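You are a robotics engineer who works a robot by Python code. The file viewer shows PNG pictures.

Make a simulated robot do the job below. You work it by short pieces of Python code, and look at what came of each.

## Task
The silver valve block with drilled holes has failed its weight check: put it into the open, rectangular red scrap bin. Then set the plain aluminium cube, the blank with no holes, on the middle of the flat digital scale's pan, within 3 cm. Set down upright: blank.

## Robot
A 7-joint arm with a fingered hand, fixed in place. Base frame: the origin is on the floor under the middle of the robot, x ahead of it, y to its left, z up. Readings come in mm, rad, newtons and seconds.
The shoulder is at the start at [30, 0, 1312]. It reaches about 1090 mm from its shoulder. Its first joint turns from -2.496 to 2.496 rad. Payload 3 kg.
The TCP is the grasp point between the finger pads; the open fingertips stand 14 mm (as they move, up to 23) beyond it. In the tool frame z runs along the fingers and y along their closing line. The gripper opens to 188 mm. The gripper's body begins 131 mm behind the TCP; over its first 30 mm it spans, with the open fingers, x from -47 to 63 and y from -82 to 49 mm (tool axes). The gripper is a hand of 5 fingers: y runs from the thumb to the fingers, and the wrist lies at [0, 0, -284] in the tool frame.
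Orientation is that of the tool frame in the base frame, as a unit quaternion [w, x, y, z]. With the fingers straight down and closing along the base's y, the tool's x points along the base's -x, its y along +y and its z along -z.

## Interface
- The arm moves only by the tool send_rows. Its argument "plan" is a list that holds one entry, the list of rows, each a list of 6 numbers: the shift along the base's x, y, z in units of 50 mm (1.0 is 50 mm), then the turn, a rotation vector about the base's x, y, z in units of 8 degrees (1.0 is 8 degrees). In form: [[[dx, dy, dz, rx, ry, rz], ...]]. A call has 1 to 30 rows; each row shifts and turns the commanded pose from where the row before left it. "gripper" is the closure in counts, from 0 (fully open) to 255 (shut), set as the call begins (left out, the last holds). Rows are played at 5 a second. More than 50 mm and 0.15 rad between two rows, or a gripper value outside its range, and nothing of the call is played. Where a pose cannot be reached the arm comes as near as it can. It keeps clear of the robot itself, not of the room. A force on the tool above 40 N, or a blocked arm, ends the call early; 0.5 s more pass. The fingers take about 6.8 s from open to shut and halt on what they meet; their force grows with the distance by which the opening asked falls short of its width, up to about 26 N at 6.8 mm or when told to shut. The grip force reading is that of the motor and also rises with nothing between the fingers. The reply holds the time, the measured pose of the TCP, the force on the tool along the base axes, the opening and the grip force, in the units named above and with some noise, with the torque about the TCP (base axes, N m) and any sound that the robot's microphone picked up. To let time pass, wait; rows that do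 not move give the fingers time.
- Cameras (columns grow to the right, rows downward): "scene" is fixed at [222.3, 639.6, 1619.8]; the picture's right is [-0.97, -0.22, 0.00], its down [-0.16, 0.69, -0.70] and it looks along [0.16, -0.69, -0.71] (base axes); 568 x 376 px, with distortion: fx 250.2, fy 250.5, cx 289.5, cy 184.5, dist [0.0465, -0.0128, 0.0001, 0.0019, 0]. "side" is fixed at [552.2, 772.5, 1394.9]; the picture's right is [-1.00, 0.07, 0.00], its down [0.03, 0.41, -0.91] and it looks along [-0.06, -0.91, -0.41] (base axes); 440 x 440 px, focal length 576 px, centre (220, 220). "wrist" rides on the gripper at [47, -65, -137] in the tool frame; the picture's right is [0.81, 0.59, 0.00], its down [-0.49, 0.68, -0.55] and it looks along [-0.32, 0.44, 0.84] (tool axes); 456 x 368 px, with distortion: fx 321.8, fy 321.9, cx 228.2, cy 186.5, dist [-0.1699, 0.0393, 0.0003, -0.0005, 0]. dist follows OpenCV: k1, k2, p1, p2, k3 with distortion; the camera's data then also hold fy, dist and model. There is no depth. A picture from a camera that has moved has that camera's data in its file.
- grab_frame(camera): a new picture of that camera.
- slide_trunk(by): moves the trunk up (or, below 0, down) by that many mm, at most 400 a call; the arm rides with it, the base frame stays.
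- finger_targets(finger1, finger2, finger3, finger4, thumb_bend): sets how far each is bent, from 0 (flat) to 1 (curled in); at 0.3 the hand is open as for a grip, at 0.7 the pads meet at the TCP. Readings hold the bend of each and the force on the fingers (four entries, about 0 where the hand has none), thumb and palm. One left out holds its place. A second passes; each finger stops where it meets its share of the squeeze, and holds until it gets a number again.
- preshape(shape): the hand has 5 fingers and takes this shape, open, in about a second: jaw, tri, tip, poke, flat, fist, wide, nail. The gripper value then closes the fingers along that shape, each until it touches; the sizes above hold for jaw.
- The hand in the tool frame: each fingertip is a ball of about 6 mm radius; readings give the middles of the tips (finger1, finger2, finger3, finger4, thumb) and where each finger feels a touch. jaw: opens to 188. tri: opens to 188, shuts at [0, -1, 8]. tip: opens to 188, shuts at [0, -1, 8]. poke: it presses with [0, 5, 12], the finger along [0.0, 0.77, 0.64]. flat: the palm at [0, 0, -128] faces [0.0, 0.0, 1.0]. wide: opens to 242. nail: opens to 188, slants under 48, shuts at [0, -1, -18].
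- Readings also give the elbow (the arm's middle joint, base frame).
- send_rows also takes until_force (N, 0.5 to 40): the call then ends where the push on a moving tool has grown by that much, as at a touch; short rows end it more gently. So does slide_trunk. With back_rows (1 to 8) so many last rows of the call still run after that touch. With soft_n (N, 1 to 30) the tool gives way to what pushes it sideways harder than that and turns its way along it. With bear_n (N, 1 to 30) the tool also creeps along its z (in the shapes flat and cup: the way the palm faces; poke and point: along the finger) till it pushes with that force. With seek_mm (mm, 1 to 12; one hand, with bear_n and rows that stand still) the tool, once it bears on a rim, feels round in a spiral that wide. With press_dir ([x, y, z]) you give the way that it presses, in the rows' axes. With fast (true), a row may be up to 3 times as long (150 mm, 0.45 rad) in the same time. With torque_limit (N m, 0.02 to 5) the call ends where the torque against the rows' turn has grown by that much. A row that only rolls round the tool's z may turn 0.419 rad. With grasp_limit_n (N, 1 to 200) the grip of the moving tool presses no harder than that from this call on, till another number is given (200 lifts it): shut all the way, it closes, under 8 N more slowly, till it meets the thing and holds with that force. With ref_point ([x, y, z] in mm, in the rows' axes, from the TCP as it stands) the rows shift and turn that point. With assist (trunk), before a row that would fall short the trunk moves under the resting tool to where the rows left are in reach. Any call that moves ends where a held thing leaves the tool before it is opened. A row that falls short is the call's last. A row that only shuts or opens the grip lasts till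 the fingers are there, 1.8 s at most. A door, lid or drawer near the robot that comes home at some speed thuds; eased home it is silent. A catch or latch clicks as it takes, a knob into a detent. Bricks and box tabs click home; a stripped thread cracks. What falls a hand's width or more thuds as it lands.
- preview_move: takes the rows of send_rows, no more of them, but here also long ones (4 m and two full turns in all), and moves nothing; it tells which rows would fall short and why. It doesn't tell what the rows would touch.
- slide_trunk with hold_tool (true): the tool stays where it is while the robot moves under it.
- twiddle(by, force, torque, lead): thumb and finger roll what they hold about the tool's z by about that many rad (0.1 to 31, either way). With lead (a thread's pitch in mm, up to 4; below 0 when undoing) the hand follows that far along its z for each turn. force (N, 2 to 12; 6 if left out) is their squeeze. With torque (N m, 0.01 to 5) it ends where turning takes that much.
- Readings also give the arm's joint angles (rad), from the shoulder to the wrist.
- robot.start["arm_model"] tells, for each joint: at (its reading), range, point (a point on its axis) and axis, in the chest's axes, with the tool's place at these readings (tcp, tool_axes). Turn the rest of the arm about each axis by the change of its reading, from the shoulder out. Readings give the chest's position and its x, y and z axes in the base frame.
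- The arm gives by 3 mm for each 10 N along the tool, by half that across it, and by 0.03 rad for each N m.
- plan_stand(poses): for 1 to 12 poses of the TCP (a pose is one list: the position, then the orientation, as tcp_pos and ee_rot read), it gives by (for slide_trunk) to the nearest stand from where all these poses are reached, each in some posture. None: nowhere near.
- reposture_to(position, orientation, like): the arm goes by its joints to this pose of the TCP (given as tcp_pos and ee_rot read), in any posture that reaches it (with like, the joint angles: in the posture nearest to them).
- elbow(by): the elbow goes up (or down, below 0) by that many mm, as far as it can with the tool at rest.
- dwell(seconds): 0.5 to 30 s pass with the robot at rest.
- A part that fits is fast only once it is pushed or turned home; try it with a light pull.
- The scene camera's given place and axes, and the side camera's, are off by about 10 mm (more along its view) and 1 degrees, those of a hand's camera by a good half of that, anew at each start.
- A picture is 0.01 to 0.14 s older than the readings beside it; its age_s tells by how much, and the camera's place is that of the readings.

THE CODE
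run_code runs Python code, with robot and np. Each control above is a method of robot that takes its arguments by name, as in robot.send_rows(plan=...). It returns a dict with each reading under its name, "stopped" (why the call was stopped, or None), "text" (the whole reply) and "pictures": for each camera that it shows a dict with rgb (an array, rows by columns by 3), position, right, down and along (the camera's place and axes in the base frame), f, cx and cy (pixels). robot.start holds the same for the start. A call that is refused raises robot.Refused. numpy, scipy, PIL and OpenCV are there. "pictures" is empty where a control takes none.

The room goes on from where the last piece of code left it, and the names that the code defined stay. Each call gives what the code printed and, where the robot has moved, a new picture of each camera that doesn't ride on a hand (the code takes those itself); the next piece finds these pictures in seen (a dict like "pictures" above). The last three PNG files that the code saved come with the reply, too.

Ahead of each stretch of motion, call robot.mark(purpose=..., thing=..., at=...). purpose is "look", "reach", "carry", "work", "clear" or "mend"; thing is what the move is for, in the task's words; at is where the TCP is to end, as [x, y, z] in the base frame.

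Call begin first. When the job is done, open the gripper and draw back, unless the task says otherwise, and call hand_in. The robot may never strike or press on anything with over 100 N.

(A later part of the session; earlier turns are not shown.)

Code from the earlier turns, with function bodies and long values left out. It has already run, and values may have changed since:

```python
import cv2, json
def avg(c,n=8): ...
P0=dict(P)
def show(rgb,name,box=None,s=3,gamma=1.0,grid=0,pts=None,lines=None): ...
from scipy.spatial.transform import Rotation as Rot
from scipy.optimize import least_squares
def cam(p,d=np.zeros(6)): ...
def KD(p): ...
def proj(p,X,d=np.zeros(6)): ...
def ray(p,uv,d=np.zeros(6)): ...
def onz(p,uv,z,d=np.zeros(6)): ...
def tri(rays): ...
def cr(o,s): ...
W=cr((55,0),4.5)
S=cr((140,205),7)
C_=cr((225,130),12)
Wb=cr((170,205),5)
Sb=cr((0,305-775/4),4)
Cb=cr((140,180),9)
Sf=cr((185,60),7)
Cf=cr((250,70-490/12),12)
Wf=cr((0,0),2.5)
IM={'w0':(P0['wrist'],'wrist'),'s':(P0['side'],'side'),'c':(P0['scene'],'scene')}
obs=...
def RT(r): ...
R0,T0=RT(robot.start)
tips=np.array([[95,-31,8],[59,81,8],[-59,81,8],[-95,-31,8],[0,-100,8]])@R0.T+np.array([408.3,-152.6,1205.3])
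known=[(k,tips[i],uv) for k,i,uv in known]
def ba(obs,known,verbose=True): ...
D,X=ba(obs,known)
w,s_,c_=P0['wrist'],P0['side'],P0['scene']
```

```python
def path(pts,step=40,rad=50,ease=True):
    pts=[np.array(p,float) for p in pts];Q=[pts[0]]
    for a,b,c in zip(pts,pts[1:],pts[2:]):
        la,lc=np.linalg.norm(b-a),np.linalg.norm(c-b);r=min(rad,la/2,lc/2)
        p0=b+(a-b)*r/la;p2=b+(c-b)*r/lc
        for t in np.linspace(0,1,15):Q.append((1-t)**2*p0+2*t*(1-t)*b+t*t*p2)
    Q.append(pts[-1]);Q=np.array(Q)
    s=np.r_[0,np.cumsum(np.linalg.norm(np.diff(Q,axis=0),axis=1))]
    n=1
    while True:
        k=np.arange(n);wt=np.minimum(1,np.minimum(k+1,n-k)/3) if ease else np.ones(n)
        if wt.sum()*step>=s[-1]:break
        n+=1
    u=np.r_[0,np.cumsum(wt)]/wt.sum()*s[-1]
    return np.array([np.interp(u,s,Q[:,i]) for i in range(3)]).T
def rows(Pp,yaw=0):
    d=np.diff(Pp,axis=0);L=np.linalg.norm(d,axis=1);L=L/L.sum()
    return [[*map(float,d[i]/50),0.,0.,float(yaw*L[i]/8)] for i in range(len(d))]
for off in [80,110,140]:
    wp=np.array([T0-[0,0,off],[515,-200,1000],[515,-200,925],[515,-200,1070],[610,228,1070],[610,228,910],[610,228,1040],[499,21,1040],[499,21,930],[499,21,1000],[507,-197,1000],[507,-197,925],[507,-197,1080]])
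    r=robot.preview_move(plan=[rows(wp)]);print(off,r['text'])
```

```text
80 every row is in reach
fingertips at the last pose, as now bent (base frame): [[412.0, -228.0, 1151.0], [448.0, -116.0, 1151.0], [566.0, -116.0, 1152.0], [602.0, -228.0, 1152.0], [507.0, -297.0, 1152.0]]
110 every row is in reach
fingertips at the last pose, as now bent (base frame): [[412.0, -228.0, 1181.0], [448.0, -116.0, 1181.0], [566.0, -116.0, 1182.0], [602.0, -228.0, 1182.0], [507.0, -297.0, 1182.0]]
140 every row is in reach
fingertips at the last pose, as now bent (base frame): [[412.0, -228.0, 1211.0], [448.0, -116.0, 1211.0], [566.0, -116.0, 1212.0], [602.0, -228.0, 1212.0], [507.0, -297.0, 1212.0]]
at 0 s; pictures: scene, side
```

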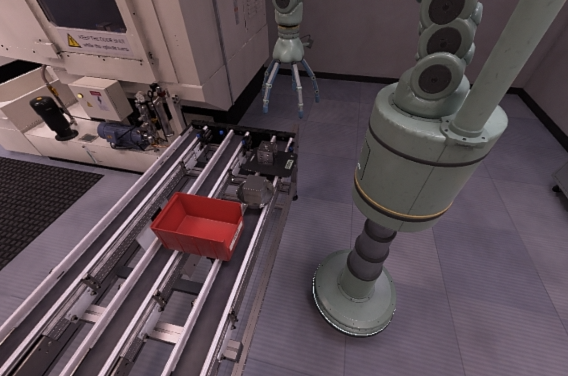

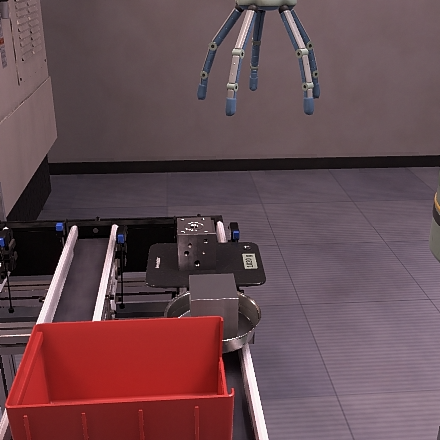

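```python
cmd=np.array([408.3,-152.6,1205.3])
def rep(r):
    for k in ['stopped','clock','tcp_pos','ee_rot','wrist_force','wrist_torque','gripper_width','grip_force','bend','finger forces','fingertips','trunk travel left (down, up)']: print(k,r.get(k))
def go(pts,step=40,rad=50,yaw=0,ease=True,**kw):
    global cmd,last
    Pp=path([cmd,*pts],step,rad,ease)
    last=robot.send_rows(plan=[rows(Pp,yaw)],**kw)
    cmd=Pp[-1] if not last['stopped'] else np.array(last['tcp_pos'],float)
    print(last['text']);return last
robot.mark(purpose='reach',thing='silver valve block',at=[515,-200,925])
r=go([[515,-200,1112]],step=24,gripper=80)
P1={c:avg(c,4) for c in ['wrist','side','scene']};r1=r
r=robot.slide_trunk(by=-110);print(r['text']);cmd=cmd-[0,0,110];r2=r
P2={c:avg(c,4) for c in ['wrist','side','scene']}
nm=[n for n in X if n[0]!='r']
show(P1['wrist']['rgb'],'a.png',None,2.5,0.8,pts=proj(P1['wrist'],np.array([X[n] for n in nm]),D['wrist']))
show(P2['wrist']['rgb'],'b.png',None,2.5,0.8,pts=proj(P2['wrist'],np.array([X[n] for n in nm]),D['wrist']))
R_,T_=RT(r);tp=np.array(r['fingertips'])@R_.T+T_
show(P2['side']['rgb'],'c.png',(130,100,280,290),6,0.7,10,pts=proj(P2['side'],tp,D['side']))
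```

```text
clock: 2.4
tcp_pos: [515.2, -199.3, 1113.1]
ee_rot: [-0.001, 0.0, 1.0, 0.0]
wrist_force: [-0.2, 1.0, 0.0]
wrist_torque: [0.0, -0.03, -0.02]
gripper_width: 126.1
grip_force: 0.2
shape: jaw
bend: [0.43, 0.42, 0.42, 0.43, 0.44]
finger forces: [0.1, 0.0, 0.0, 0.0, 0.1, 0.0]
fingertips: [[68.2, -22.0, 8.0], [42.1, 57.1, 5.9], [-42.4, 56.6, 6.7], [-67.7, -21.6, 8.1], [0.4, -70.9, 7.7]]
joint angles: [0.166, 0.337, 0.202, 0.307, -0.274, 0.293, -1.908]
elbow: [379.9, -153.8, 1576.4]
joints allow a turn about the tool's z of: [4.887, -1.047]
trunk travel left (down, up): [-421.0, 69.0]
chest position: [-0.1, -0.9, 1395.9]
chest axes: [[1.0, 0.0, 0.0], [0.0, 1.0, -0.0001], [0.0, 0.0001, 1.0]]
clock: 4.9
tcp_pos: [515.0, -201.2, 1003.3]
ee_rot: [0.001, 0.001, 1.0, 0.0]
wrist_force: [-1.0, -0.3, -0.4]
wrist_torque: [-0.01, -0.02, 0.01]
gripper_width: 126.1
grip_force: 0.0
shape: jaw
bend: [0.43, 0.42, 0.42, 0.43, 0.44]
finger forces: [0.0, 0.1, 0.1, 0.0, 0.0, 0.0]
fingertips: [[68.2, -22.0, 8.0], [42.1, 57.1, 5.9], [-42.4, 56.6, 6.7], [-67.7, -21.6, 8.1], [0.4, -70.9, 7.7]]
joint angles: [0.192, 0.333, 0.182, 0.311, -0.251, 0.293, -1.909]
elbow: [383.3, -153.8, 1470.0]
trunk travel left (down, up): [-311.0, 179.0]
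chest position: [-0.6, -0.1, 1284.4]
chest axes: [[1.0, 0.0, -0.0002], [0.0, 1.0, 0.0002], [0.0002, -0.0002, 1.0]]
at 5 s; pictures: scene, side, a.png, b.png, c.png
```

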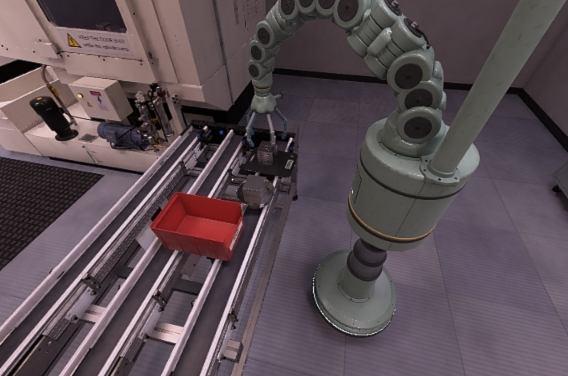

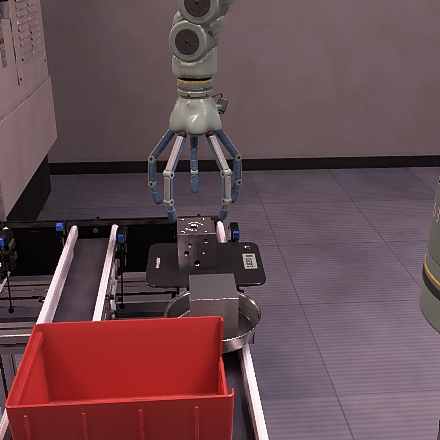

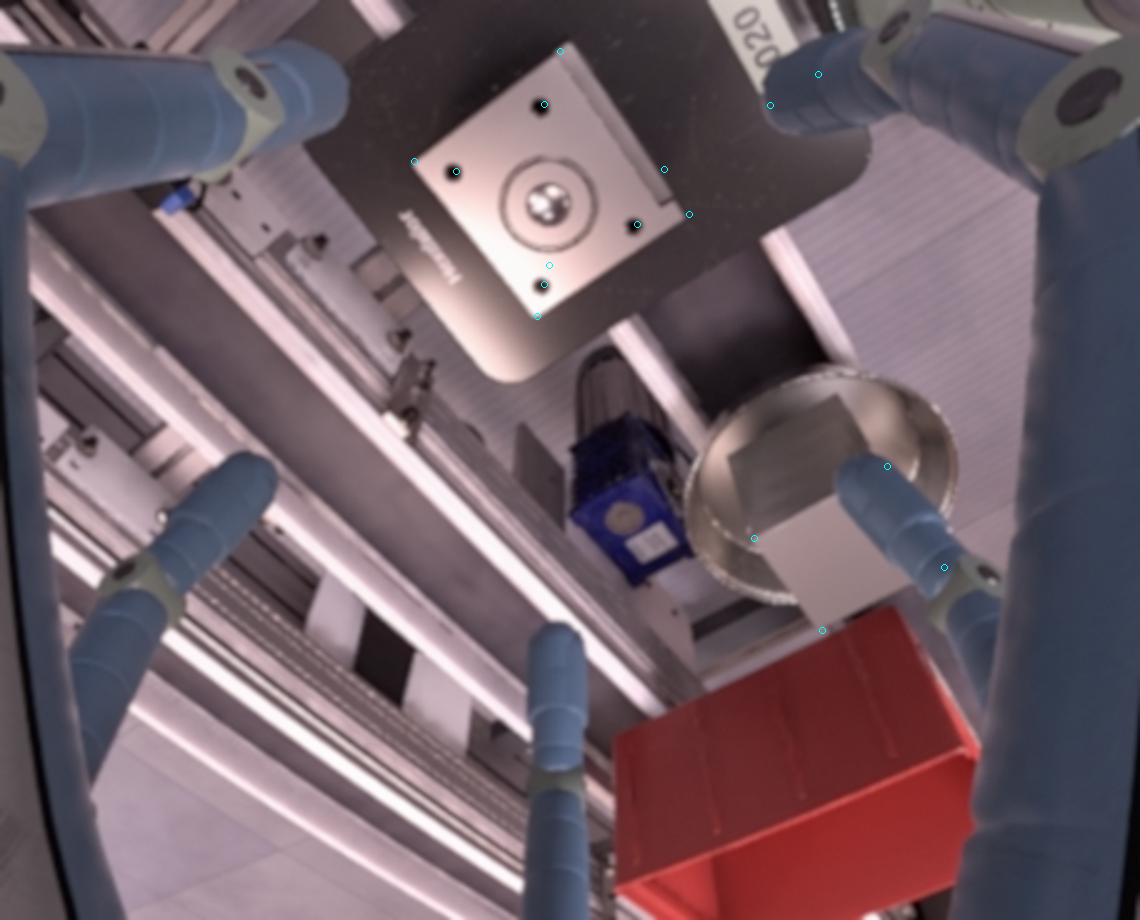

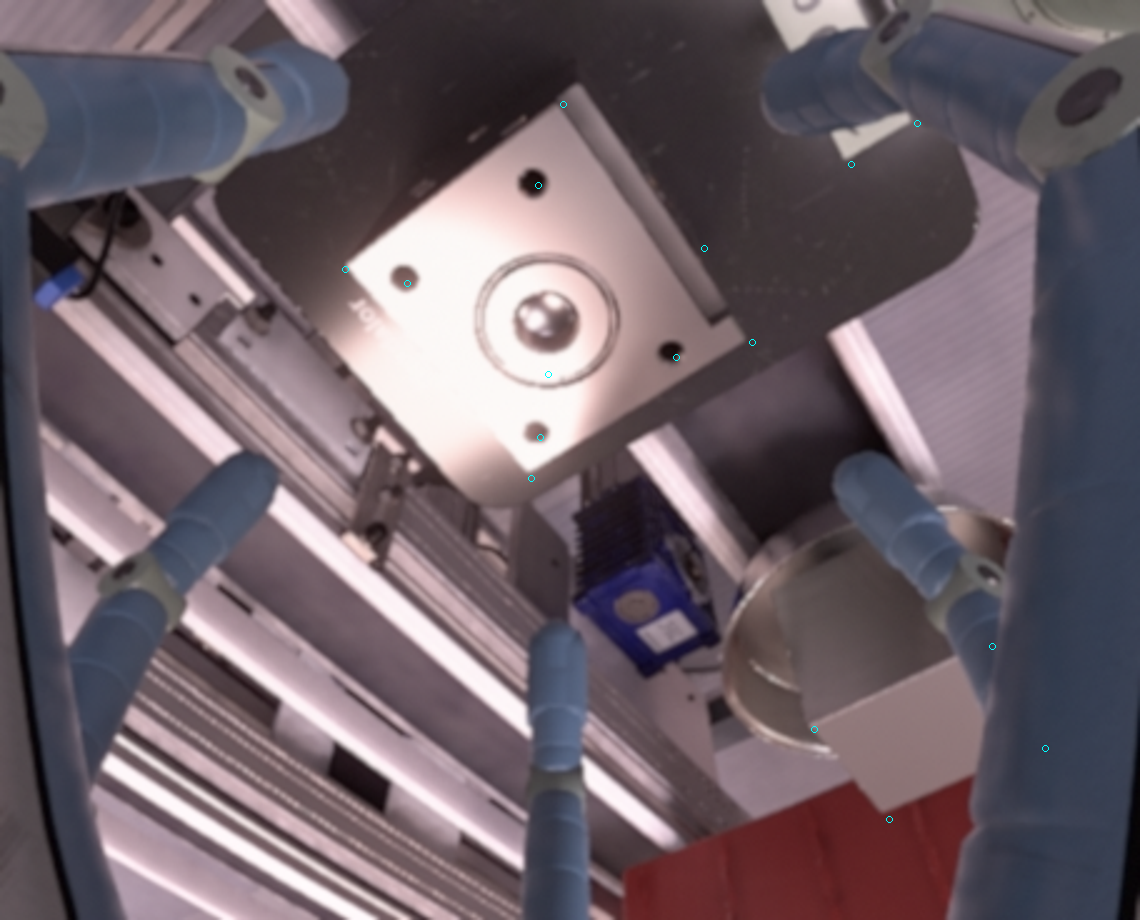

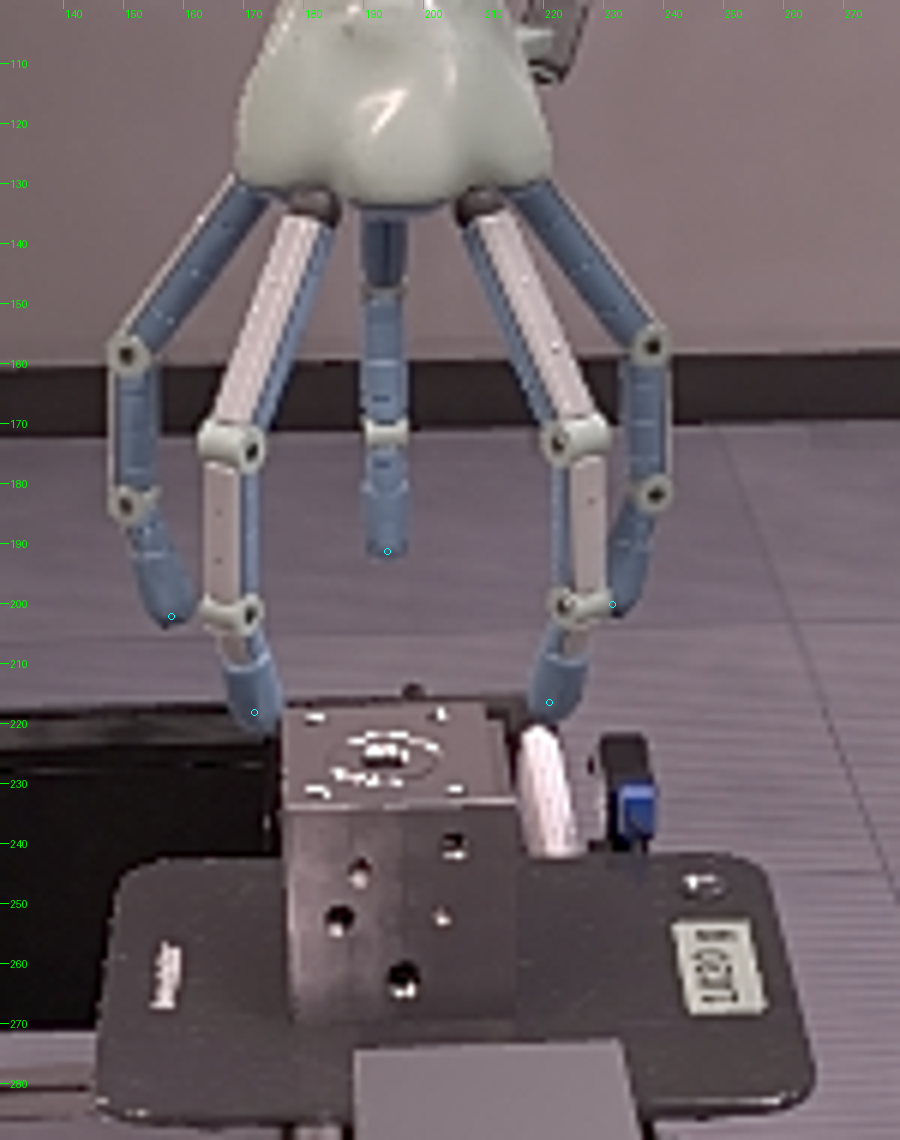

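```python
robot.mark(purpose='reach',thing='silver valve block',at=[520,-205,935])
r=robot.preshape(shape='tri');print(r['text']);r3=r
P3={c:avg(c,4) for c in ['wrist','side','scene']}
R_,T_=RT(r);tp=np.array(r['fingertips'])@R_.T+T_
show(P3['side']['rgb'],'c.png',(100,90,290,290),6,0.7,10,pts=proj(P3['side'],tp,D['side']))
show(P3['wrist']['rgb'],'b.png',None,2.5,1.0)
print('sensor',tri([ray(s_,(235.4,233),D['side']),ray(c_,(290.3,148.5),D['scene'])]))
print('endplate',tri([ray(s_,(221,215.5),D['side']),ray(c_,(295,133),D['scene'])]))
```

```text
clock: 5.8
tcp_pos: [515.5, -200.9, 1003.4]
ee_rot: [0.0, 0.0, 1.0, 0.0]
wrist_force: [0.4, 0.3, -0.4]
wrist_torque: [0.04, 0.01, 0.03]
gripper_width: 185.5
grip_force: 0.0
shape: tri
bend: [0.0, 0.3, 0.3, 0.0, 0.31]
finger forces: [0.0, 0.0, 0.1, 0.0, 0.0, 0.0]
fingertips: [[137.0, -44.2, -17.6], [58.9, 81.0, 8.5], [-58.9, 81.0, 7.1], [-136.7, -44.2, -16.5], [-0.5, -98.6, 8.4]]
joint angles: [0.19, 0.335, 0.182, 0.311, -0.251, 0.293, -1.909]
elbow: [383.3, -153.8, 1470.0]
trunk travel left (down, up): [-311.0, 179.0]
chest position: [-0.8, 0.1, 1284.4]
chest axes: [[1.0, 0.0, 0.0], [0.0, 1.0, 0.0], [0.0, 0.0, 1.0]]
sensor [ 429.639122   -291.44807524  893.76932748]
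endplate [ 444.21340174 -478.33136641  853.18446509]
at 6 s; pictures: scene, side, c.png, b.png
```

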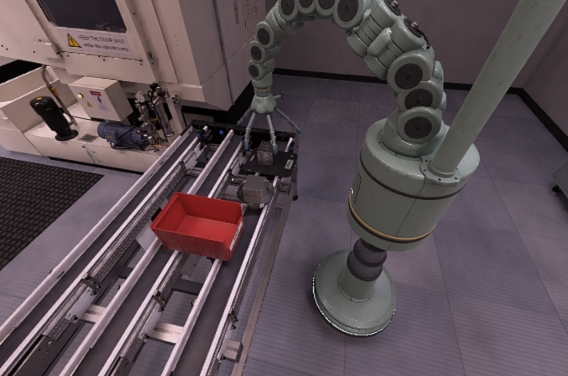

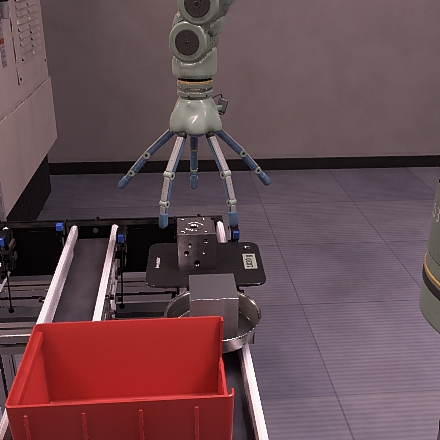

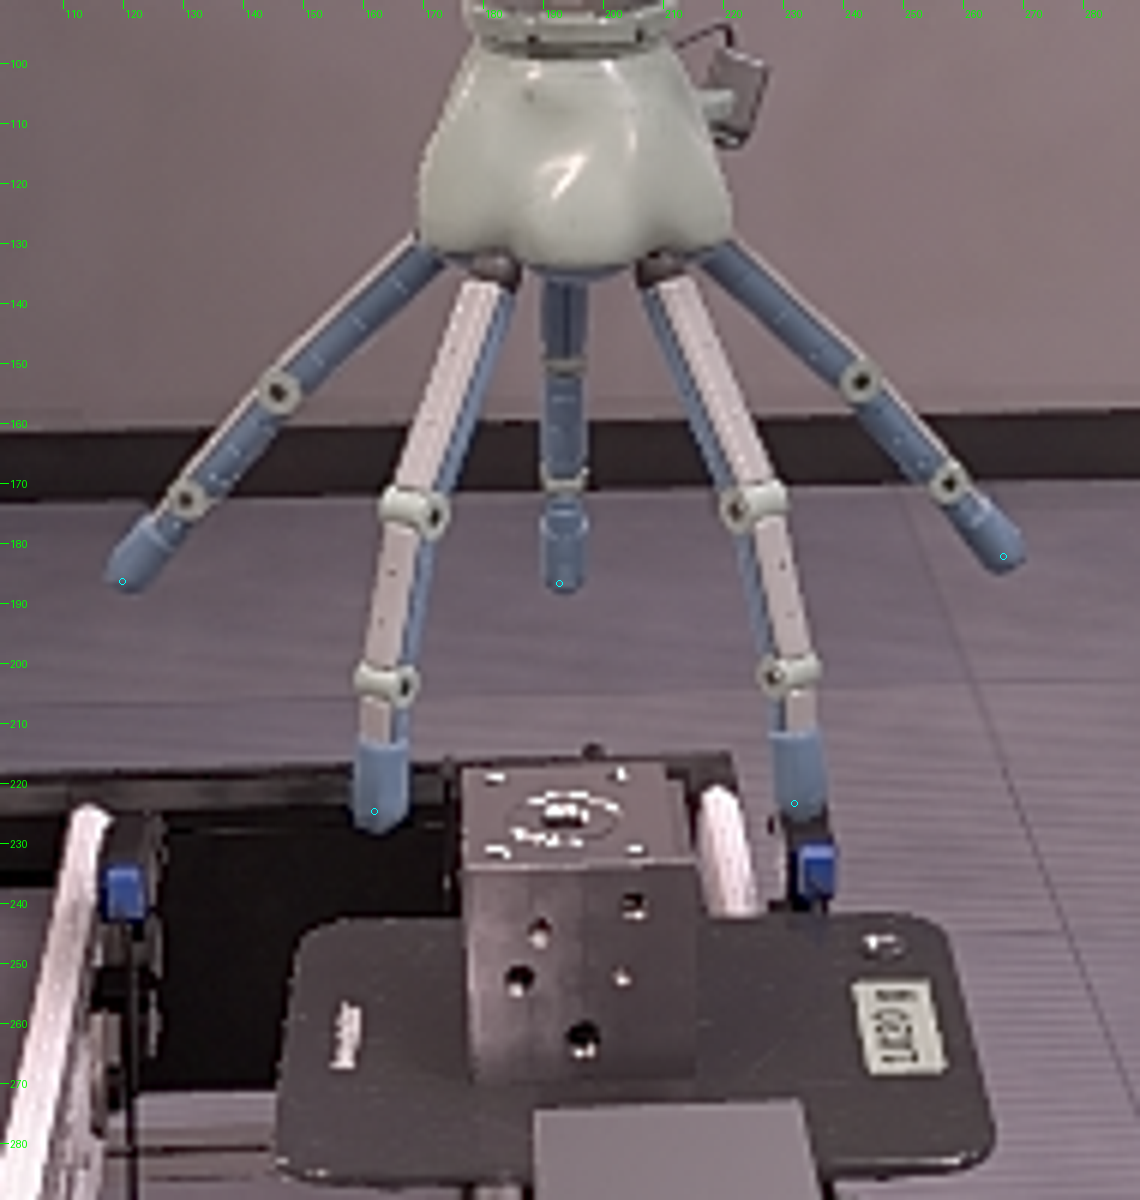

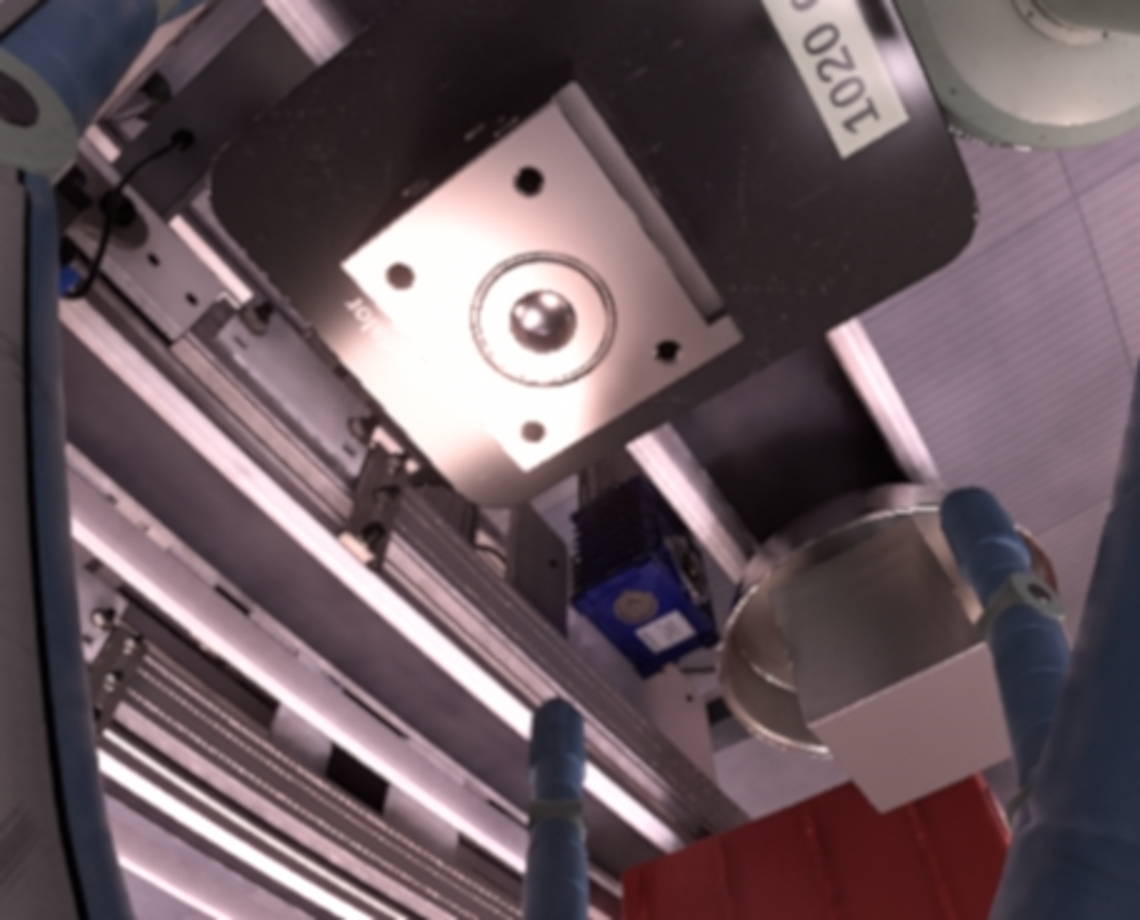

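```python
IM['w1']=(P1['wrist'],'wrist');IM['w3']=(P3['wrist'],'wrist')
for n,q in {'b+-':(412,163),'b++':(536,318),'b-+':(686,216),'h+-':(453,173),'h++':(541,286),'h-+':(634,226),'h--':(540,106),'c+-':(754,539),'c++':(821,631),'r+-':(614,889),'r--':(967,741)}.items(): obs[n]['w1']=Wf(*q)
for n,q in {'b+-':(340,264),'b++':(525,472),'b-+':(744,337),'b--':(554,101),'h+-':(400,276),'h++':(533,431),'h-+':(667,350),'h--':(529,181),'c+-':(807,723),'c++':(883,813),'d++':(844,158),'d-+':(909,119)}.items(): obs[n]['w3']=Wf(*q)
S3=cr((100,90),6)
known2=known+[('s',tp[i],S3(*q)) for i,q in enumerate([(1003,552),(798,802),(380,810),(127,573),(563,574)])]
D,X=ba(obs,known2)
def onplane(p,uv,d,P0_,n):
    C,v=ray(p,uv,d);return C+v*((P0_-C)@n)/(v@n)
for sgn,qs in [(1,[(700,258),(770,326),(843,394),(862,400),(935,495),(862,380),(950,481),(1003,552)]),(-1,[(445,262),(370,335),(298,405),(280,412),(200,512),(278,390),(186,497),(127,573)])]:
    n=R_@np.array([sgn*0.309,0.951,0])
    print([((onplane(s_,S3(*q),D['side'],T_,n)-T_)@R_).round(0).tolist() for q in qs])
for z in [860,865,870,875,880]: print(z,[onz(c_,Cb(*q),z,D['scene']).round(0)[:2].tolist() for q in [(422,315),(870,402),(238,615),(800,733)]],[onz(w,Wb(*q),z,D['wrist']).round(0)[:2].tolist() for q in [(555,70),(98,312),(670,305)]],[onz(P1['wrist'],Wf(*q),z,D['wrist']).round(0)[:2].tolist() for q in [(612,738),(893,604)]])
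```

```text
cost 29.614583389478526
wrist [-1.   2.9  0.4] [ 0.05  0.9  -0.22]
side [ 3.6 -6.8 -0.4] [ 0.06  0.48 -0.29]
scene [-4.8 -2.4  0.3] [-0.48  0.4  -0.14]
b+- [ 550.9 -242.6  952. ] {'w0': [-0.2, 0.2], 's': [0.0, 0.0], 'c': [-0.2, 0.1], 'w1': [0.9, 0.0], 'w3': [-0.2, -0.1]}
b++ [ 550.8 -167.5  952.2] {'w0': [0.2, 0.2], 's': [-0.3, -0.1], 'c': [-0.1, 0.0], 'w1': [0.4, -0.4], 'w3': [-0.2, 0.1]}
b-+ [ 480.4 -168.   952.5] {'w0': [-0.0, 0.2], 's': [0.1, -0.2], 'c': [-0.2, 1.0], 'w1': [0.5, -0.1], 'w3': [-0.3, -0.0]}
b-- [ 486.2 -242.4  952.2] {'w0': [-0.1, 0.2], 's': [-0.2, 0.1], 'w3': [0.1, -0.1]}
h+- [ 540.8 -231.3  952.9] {'w0': [-0.3, 0.0], 's': [-0.2, 0.2], 'w1': [0.7, -0.4], 'w3': [-0.1, 0.2]}
h++ [ 540.7 -177.1  952.7] {'w0': [-0.1, 0.2], 's': [-0.3, 0.0], 'w1': [0.8, -0.4], 'w3': [-0.2, 0.1]}
h-+ [ 498.5 -176.2  952.6] {'w0': [-0.2, 0.1], 's': [0.1, 0.2], 'w1': [0.4, -0.3], 'w3': [-0.2, 0.2]}
h-- [ 501.3 -231.5  953.3] {'w0': [-0.3, 0.0], 's': [-0.3, 0.1], 'w1': [0.8, 0.1], 'w3': [-0.1, -0.2]}
bb-+ [ 480.7 -169.2  877.6] {'w0': [-0.1, 0.0], 's': [-0.0, -0.1], 'c': [0.2, 0.7]}
bb++ [ 549.5 -164.   880.8] {'s': [-0.0, -0.0], 'c': [0.0, 0.0]}
c+- [533.6 -18.7 952.5] {'w0': [0.1, 0.3], 's': [0.1, 0.2], 'c': [0.4, -0.2], 'w1': [-0.4, -0.6], 'w3': [0.1, 0.2]}
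c-- [464.  -19.6 953.1] {'w0': [0.1, -0.0], 's': [-0.1, -0.0], 'c': [-0.0, -0.0]}
c-+ [463.   55.2 953.5] {'w0': [0.1, -0.2], 's': [-0.0, -0.1], 'c': [-0.9, 0.2]}
c++ [532.5  56.7 953.8] {'w0': [-0.1, 0.3], 's': [0.2, 0.1], 'c': [-0.1, -0.2], 'w1': [0.0, -0.6], 'w3': [-0.0, 0.2]}
d+- [ 424.6 -228.7  878. ] {'w0': [-0.1, 0.1], 's': [0.2, 0.1], 'c': [-0.0, -0.1]}
d++ [ 425.5 -167.2  878. ] {'w0': [0.2, -0.4], 's': [0.4, 0.0], 'c': [0.5, -0.5], 'w3': [-0.3, 0.4]}
d-+ [ 401.2 -166.8  878. ] {'w0': [-0.0, -0.0], 's': [0.6, 0.0], 'c': [0.3, -0.3], 'w3': [-0.2, 0.1]}
d-- [ 399.8 -227.9  878.5] {'w0': [-0.0, -0.0], 's': [0.1, -0.0], 'c': [-0.3, 0.1]}
r+- [729.3 155.6 988. ] {'w0': [-0.2, 0.6], 's': [-0.3, -0.1], 'c': [0.5, 0.1], 'w1': [0.4, -0.7]}
r-- [495.8 153.2 989. ] {'w0': [-0.4, -0.4], 's': [0.5, 0.0], 'c': [1.3, 0.5], 'w1': [-0.4, 1.1]}
r-+ [496.7 303.1 990. ] {'w0': [0.3, -0.3], 's': [-0.0, -0.0], 'c': [-0.7, -0.1]}
r++ [726.  304.8 990.6] {'s': [0.0, 0.1], 'c': [-0.1, -0.2]}
[[38.0, -12.0, -123.0], [60.0, -19.0, -100.0], [83.0, -27.0, -76.0], [89.0, -29.0, -73.0], [114.0, -37.0, -40.0], [89.0, -29.0, -80.0], [118.0, -38.0, -44.0], [137.0, -45.0, -17.0]]
[[-36.0, -12.0, -123.0], [-59.0, -19.0, -99.0], [-81.0, -26.0, -75.0], [-87.0, -28.0, -73.0], [-113.0, -37.0, -38.0], [-87.0, -28.0, -80.0], [-117.0, -38.0, -43.0], [-137.0, -45.0, -16.0]]
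860 [[730.0, 155.0], [531.0, 156.0], [726.0, 298.0], [503.0, 297.0]] [[502.0, 164.0], [730.0, 165.0], [526.0, 310.0]] [[732.0, 167.0], [501.0, 166.0]]
865 [[726.0, 159.0], [529.0, 159.0], [722.0, 300.0], [501.0, 299.0]] [[500.0, 160.0], [726.0, 161.0], [525.0, 304.0]] [[728.0, 161.0], [500.0, 161.0]]
870 [[723.0, 162.0], [527.0, 162.0], [719.0, 302.0], [499.0, 302.0]] [[499.0, 156.0], [723.0, 157.0], [523.0, 299.0]] [[725.0, 156.0], [500.0, 155.0]]
875 [[720.0, 165.0], [525.0, 165.0], [716.0, 305.0], [498.0, 304.0]] [[497.0, 152.0], [719.0, 153.0], [521.0, 293.0]] [[722.0, 150.0], [500.0, 150.0]]
880 [[716.0, 168.0], [523.0, 168.0], [713.0, 307.0], [496.0, 306.0]] [[496.0, 148.0], [715.0, 149.0], [520.0, 288.0]] [[718.0, 145.0], [499.0, 145.0]]
at 6 s; pictures: none, as the robot has not moved
```

```python
n=15;t=np.linspace(0,1,n+1)
k=np.arange(13);wt=np.minimum(1,np.minimum(k+1,13-k)/3);yw=np.r_[wt/wt.sum(),0,0]*-90
sm=lambda t:3*t**2-2*t**3
tgt=np.array([520,-205,931.5])
Pp=np.array([cmd+(tgt-cmd)*np.array([sm(min(1,1.5*a)),sm(min(1,1.5*a)),sm(a**1.4)]) for a in t])
plan=[[*map(float,(Pp[i+1]-Pp[i])/50),0,0,float(yw[i]/8)] for i in range(n)]
rest=rows(np.array([tgt,[520,-205,1075],[615,229,1075],[615,229,915],[615,229,1040],[503,18,1040],[503,18,930],[503,18,1000],[512,-201,1000],[512,-201,925]]))
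pv=robot.preview_move(plan=[plan+rest]);print(pv['text'])
assert pv['text'].startswith('every row')
r=robot.send_rows(plan=[plan],gripper=88);cmd=tgt;print(r['text'])
P4={c:avg(c,3) for c in ['wrist','side']}
show(P4['wrist']['rgb'],'a.png',None,2,0.8)
if not r['stopped'] and max(r['finger forces'])<1:
    r=robot.send_rows(plan=[[[0]*6]*3],gripper=255);print(r['text'])
    P5={c:avg(c,3) for c in ['wrist','side']}
    show(P5['wrist']['rgb'],'b.png',None,2,0.8)
    show(P5['side']['rgb'],'c.png',(120,130,280,300),6,0.7,10)
```

```text
every row is in reach
fingertips at the last pose, as now bent (base frame): [[468.0, -64.0, 942.0], [593.0, -142.0, 917.0], [593.0, -260.0, 918.0], [468.0, -338.0, 942.0], [412.0, -201.0, 917.0]]
clock: 9.1
tcp_pos: [519.5, -205.1, 931.9]
ee_rot: [-0.002, 0.707, 0.707, 0.001]
wrist_force: [0.3, 0.2, 0.8]
wrist_torque: [0.0, 0.01, 0.0]
gripper_width: 121.6
grip_force: 0.1
shape: tri
bend: [0.0, 0.44, 0.44, 0.0, 0.45]
finger forces: [0.0, 0.1, 0.0, 0.0, 0.1, 0.0]
fingertips: [[139.2, -45.1, -18.7], [40.6, 54.6, 8.1], [-40.1, 54.8, 7.5], [-139.6, -45.5, -19.6], [0.7, -68.1, 7.2]]
joint angles: [0.237, 0.396, 0.138, 0.293, -0.145, 0.257, -0.391]
elbow: [404.5, -157.3, 1410.0]
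joints allow a turn about the tool's z of: [3.316, -2.618]
trunk travel left (down, up): [-311.0, 179.0]
chest position: [-0.8, 0.1, 1284.4]
chest axes: [[1.0, 0.0, 0.0], [0.0, 1.0, 0.0], [0.0, 0.0, 1.0]]
clock: 12.3
tcp_pos: [521.3, -205.3, 931.3]
ee_rot: [-0.001, 0.707, 0.707, 0.001]
wrist_force: [2.4, 0.2, 0.3]
mean force: [0.89, -0.08, -0.13]
wrist_torque: [0.02, 0.03, 0.01]
gripper_width: 72.8
grip_force: 26.2
shape: tri
bend: [0.22, 0.55, 0.56, 0.22, 0.54]
finger forces: [0.1, 14.4, 14.5, 0.0, 26.5, 0.0]
fingertips: [[107.0, -35.7, 3.4], [24.2, 33.1, 6.8], [-23.8, 32.6, 6.9], [-106.8, -34.9, 2.7], [-0.6, -43.0, 7.1]]
touch: [-, [24.1, 30.0, 7.3], [-23.7, 28.9, 7.3], -, [-0.2, -40.9, 7.2]]
joint angles: [0.237, 0.398, 0.138, 0.293, -0.145, 0.257, -0.391]
elbow: [403.1, -154.9, 1410.4]
joints allow a turn about the tool's z of: [3.316, -2.618]
trunk travel left (down, up): [-311.0, 179.0]
chest position: [-0.5, 0.1, 1284.4]
chest axes: [[1.0, 0.0, -0.0002], [0.0, 1.0, 0.0], [0.0002, 0.0, 1.0]]
at 12 s; pictures: scene, side, a.png, b.png, c.png
```

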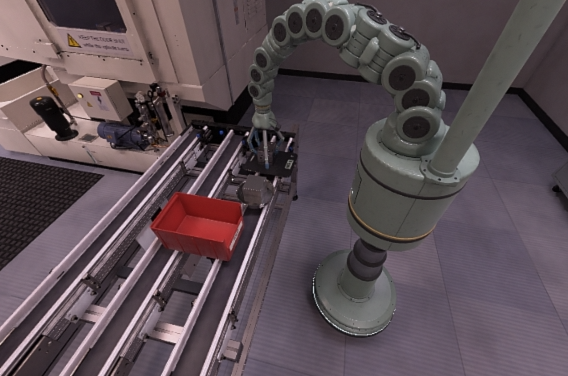

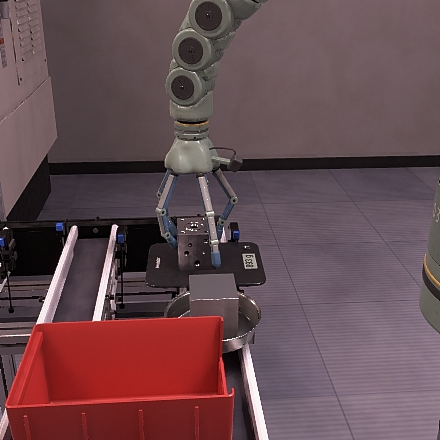

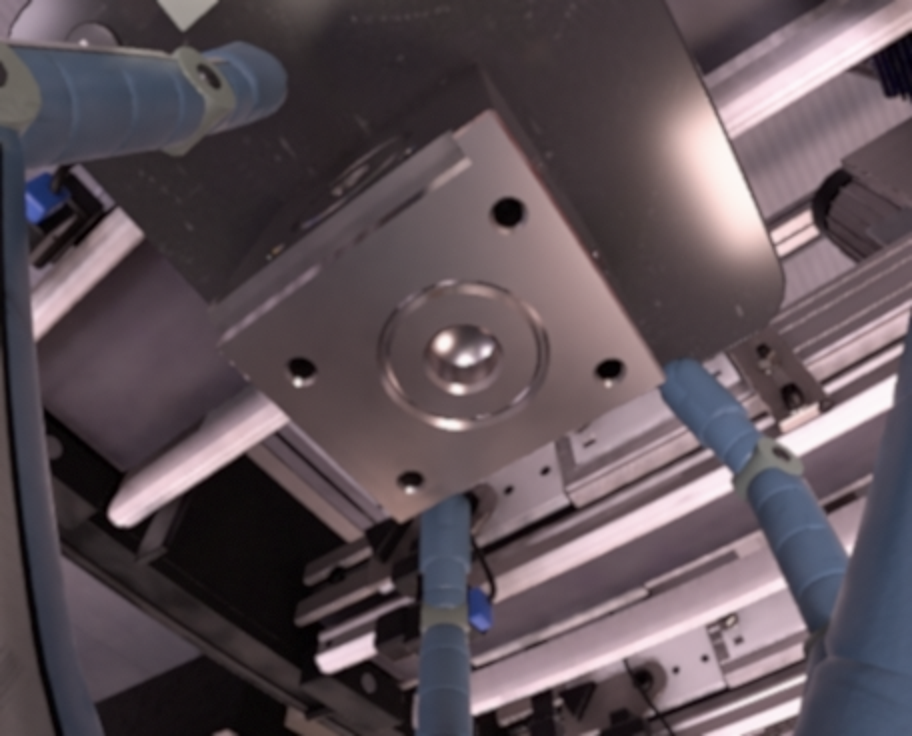

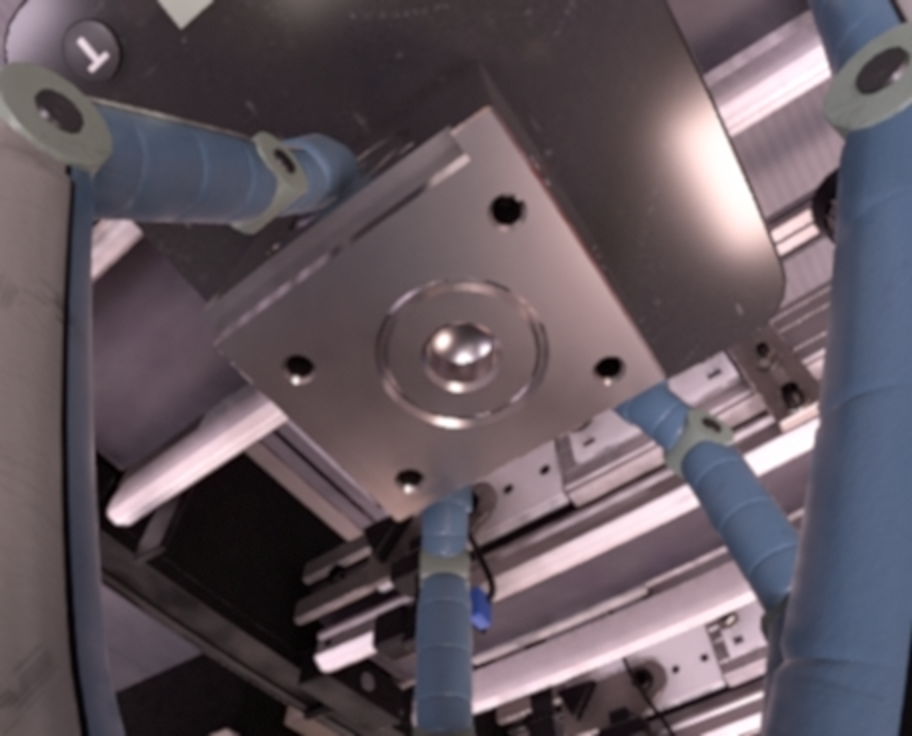

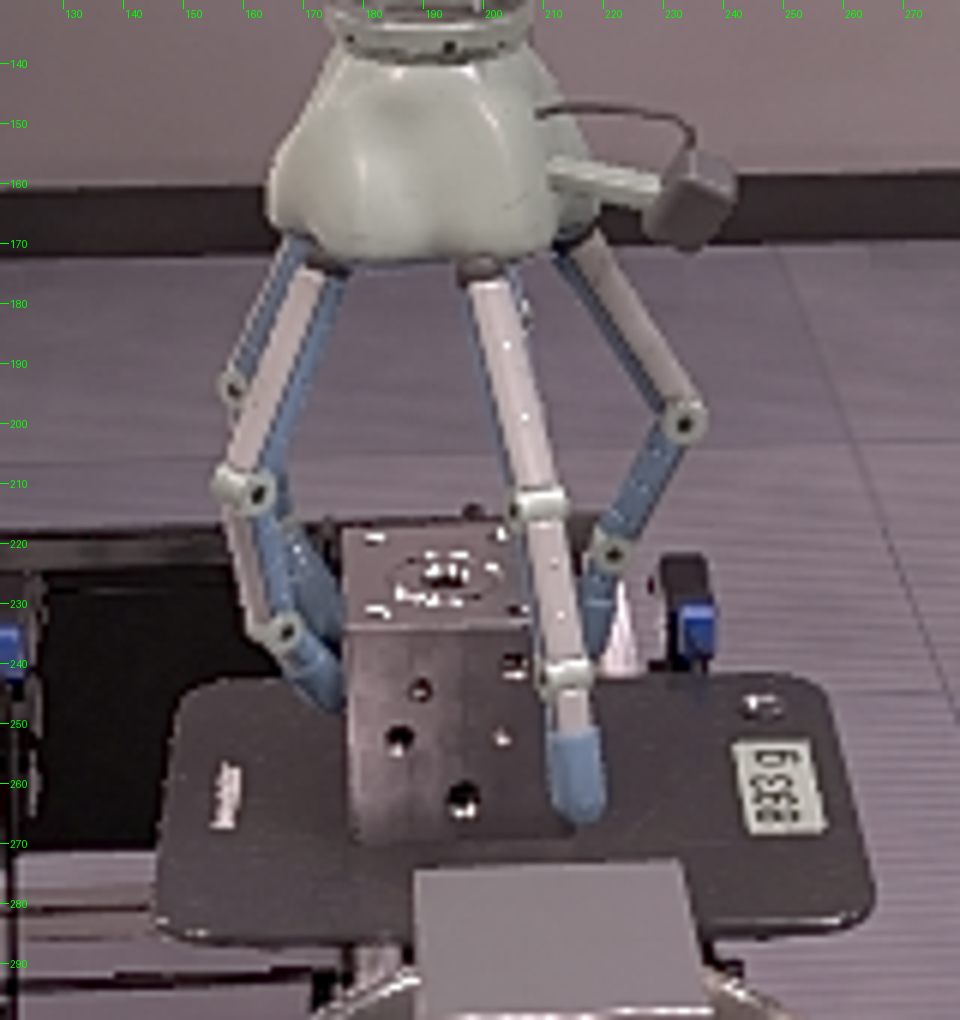

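```python
r=robot.finger_targets(finger1=0,finger4=0);print(r['text'])
```

```text
clock: 13.2
tcp_pos: [521.2, -205.3, 931.3]
ee_rot: [-0.001, 0.707, 0.707, 0.001]
wrist_force: [1.8, 0.6, 0.2]
mean force: [2.55, -0.3, -0.01]
wrist_torque: [-0.01, -0.03, -0.01]
gripper_width: 122.8
grip_force: 28.0
shape: fingers
bend: [0.0, 0.55, 0.56, 0.0, 0.54]
finger forces: [0.0, 14.4, 14.5, 0.0, 26.4, 0.0]
fingertips: [[136.2, -44.0, -16.9], [24.2, 33.1, 6.8], [-23.8, 32.6, 6.9], [-135.2, -44.3, -16.2], [-0.6, -43.0, 7.1]]
touch: [-, [24.0, 29.6, 7.2], [-23.8, 28.3, 6.6], -, [-0.6, -39.7, 7.0]]
joint angles: [0.237, 0.398, 0.138, 0.293, -0.145, 0.257, -0.391]
elbow: [403.1, -154.9, 1410.4]
trunk travel left (down, up): [-311.0, 179.0]
chest position: [-0.6, 0.1, 1284.4]
chest axes: [[1.0, 0.0, -0.0002], [0.0, 1.0, 0.0], [0.0002, 0.0, 1.0]]
at 13 s; pictures: scene, side
```

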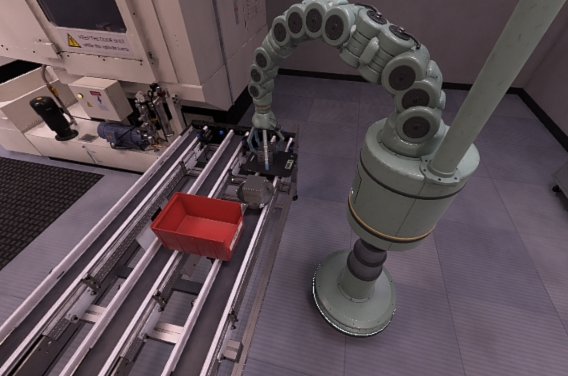

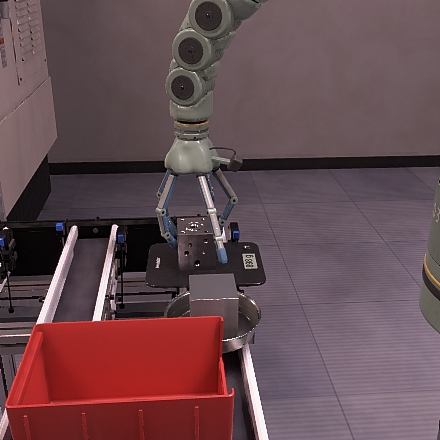

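```python
robot.mark(purpose='carry',thing='silver valve block',at=[612,229,922])
r=go([[520,-205,965]],step=20)
ok=(not r['stopped']) and r['wrist_force'][2]<-7.5 and r['finger forces'][4]>18 and min(r['finger forces'][1:3])>8
P6=avg('wrist',2)
g=lambda p:cv2.cvtColor(p['rgb'].astype(np.uint8),cv2.COLOR_RGB2GRAY)
tm=cv2.matchTemplate(g(P6)[70:140,220:290],g(P5['wrist'])[92:118,241:267],cv2.TM_CCOEFF_NORMED);_,mx,_,loc=cv2.minMaxLoc(tm);sh=np.array(loc)-[21,22];print('shift',sh,mx)
show(P6['rgb'],'a.png',None,2,0.8)
if ok and np.abs(sh).max()<10:
    r=go([[520,-205,1030],[560,-20,1076],[612,229,1076],[612,229,1055]],step=38,rad=60)
    P7={c:avg(c,3) for c in ['wrist','side','scene']}
    show(P7['wrist']['rgb'],'b.png',None,2,0.8,lines=[proj(P7['wrist'],np.linspace(X[a],X[b],20)[3:],D['wrist']) for a,b in [('r-+','r++'),('r++','r+-'),('r--','r+-')]])
    show(P7['side']['rgb'],'c.png',(0,100,280,440),3,0.7,10)
```

```text
clock: 14.5
tcp_pos: [518.7, -206.4, 966.4]
ee_rot: [-0.001, 0.707, 0.707, 0.001]
wrist_force: [0.1, -1.2, -9.8]
wrist_torque: [-0.03, -0.07, 0.01]
gripper_width: 122.9
grip_force: 27.6
shape: fingers
bend: [0.0, 0.56, 0.56, 0.0, 0.54]
finger forces: [0.1, 13.4, 13.9, 0.1, 27.4, 0.1]
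fingertips: [[136.2, -44.0, -16.9], [24.2, 33.1, 6.8], [-24.4, 31.8, 6.7], [-136.2, -43.6, -17.3], [0.0, -44.0, 6.7]]
touch: [-, [24.1, 29.2, 7.1], [-22.6, 29.1, 7.0], -, [-0.5, -41.0, 6.9]]
joint angles: [0.25, 0.368, 0.133, 0.304, -0.162, 0.272, -0.377]
elbow: [398.9, -157.3, 1441.1]
joints allow a turn about the tool's z of: [3.316, -2.618]
trunk travel left (down, up): [-311.0, 179.0]
chest position: [-0.5, 0.0, 1284.3]
chest axes: [[1.0, 0.0, -0.0003], [0.0, 1.0, 0.0001], [0.0003, -0.0001, 1.0]]
shift [ 0 -3] 0.9814251065254211
clock: 18.2
tcp_pos: [612.9, 229.1, 1055.2]
ee_rot: [-0.001, 0.707, 0.707, 0.001]
wrist_force: [-0.3, 0.2, -9.7]
wrist_torque: [-0.04, -0.08, 0.03]
gripper_width: 122.9
grip_force: 28.3
shape: fingers
bend: [0.0, 0.56, 0.56, 0.0, 0.54]
finger forces: [0.1, 13.9, 14.2, 0.0, 28.1, 0.1]
fingertips: [[136.2, -44.0, -16.9], [23.1, 31.9, 6.9], [-23.0, 32.5, 6.8], [-136.2, -43.6, -17.3], [0.0, -44.0, 6.7]]
touch: [-, [23.4, 28.5, 6.7], [-23.3, 28.8, 6.3], -, [-0.7, -40.6, 6.3]]
joint angles: [-0.194, 0.445, -0.124, 0.075, 0.058, 0.499, 0.429]
elbow: [434.7, 146.4, 1433.5]
joints allow a turn about the tool's z of: [2.793, -3.491]
trunk travel left (down, up): [-311.0, 179.0]
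chest position: [-0.4, 0.3, 1284.4]
chest axes: [[1.0, 0.0, -0.0003], [0.0, 1.0, -0.0002], [0.0003, 0.0002, 1.0]]
at 18 s; pictures: scene, side, a.png, b.png, c.png
```

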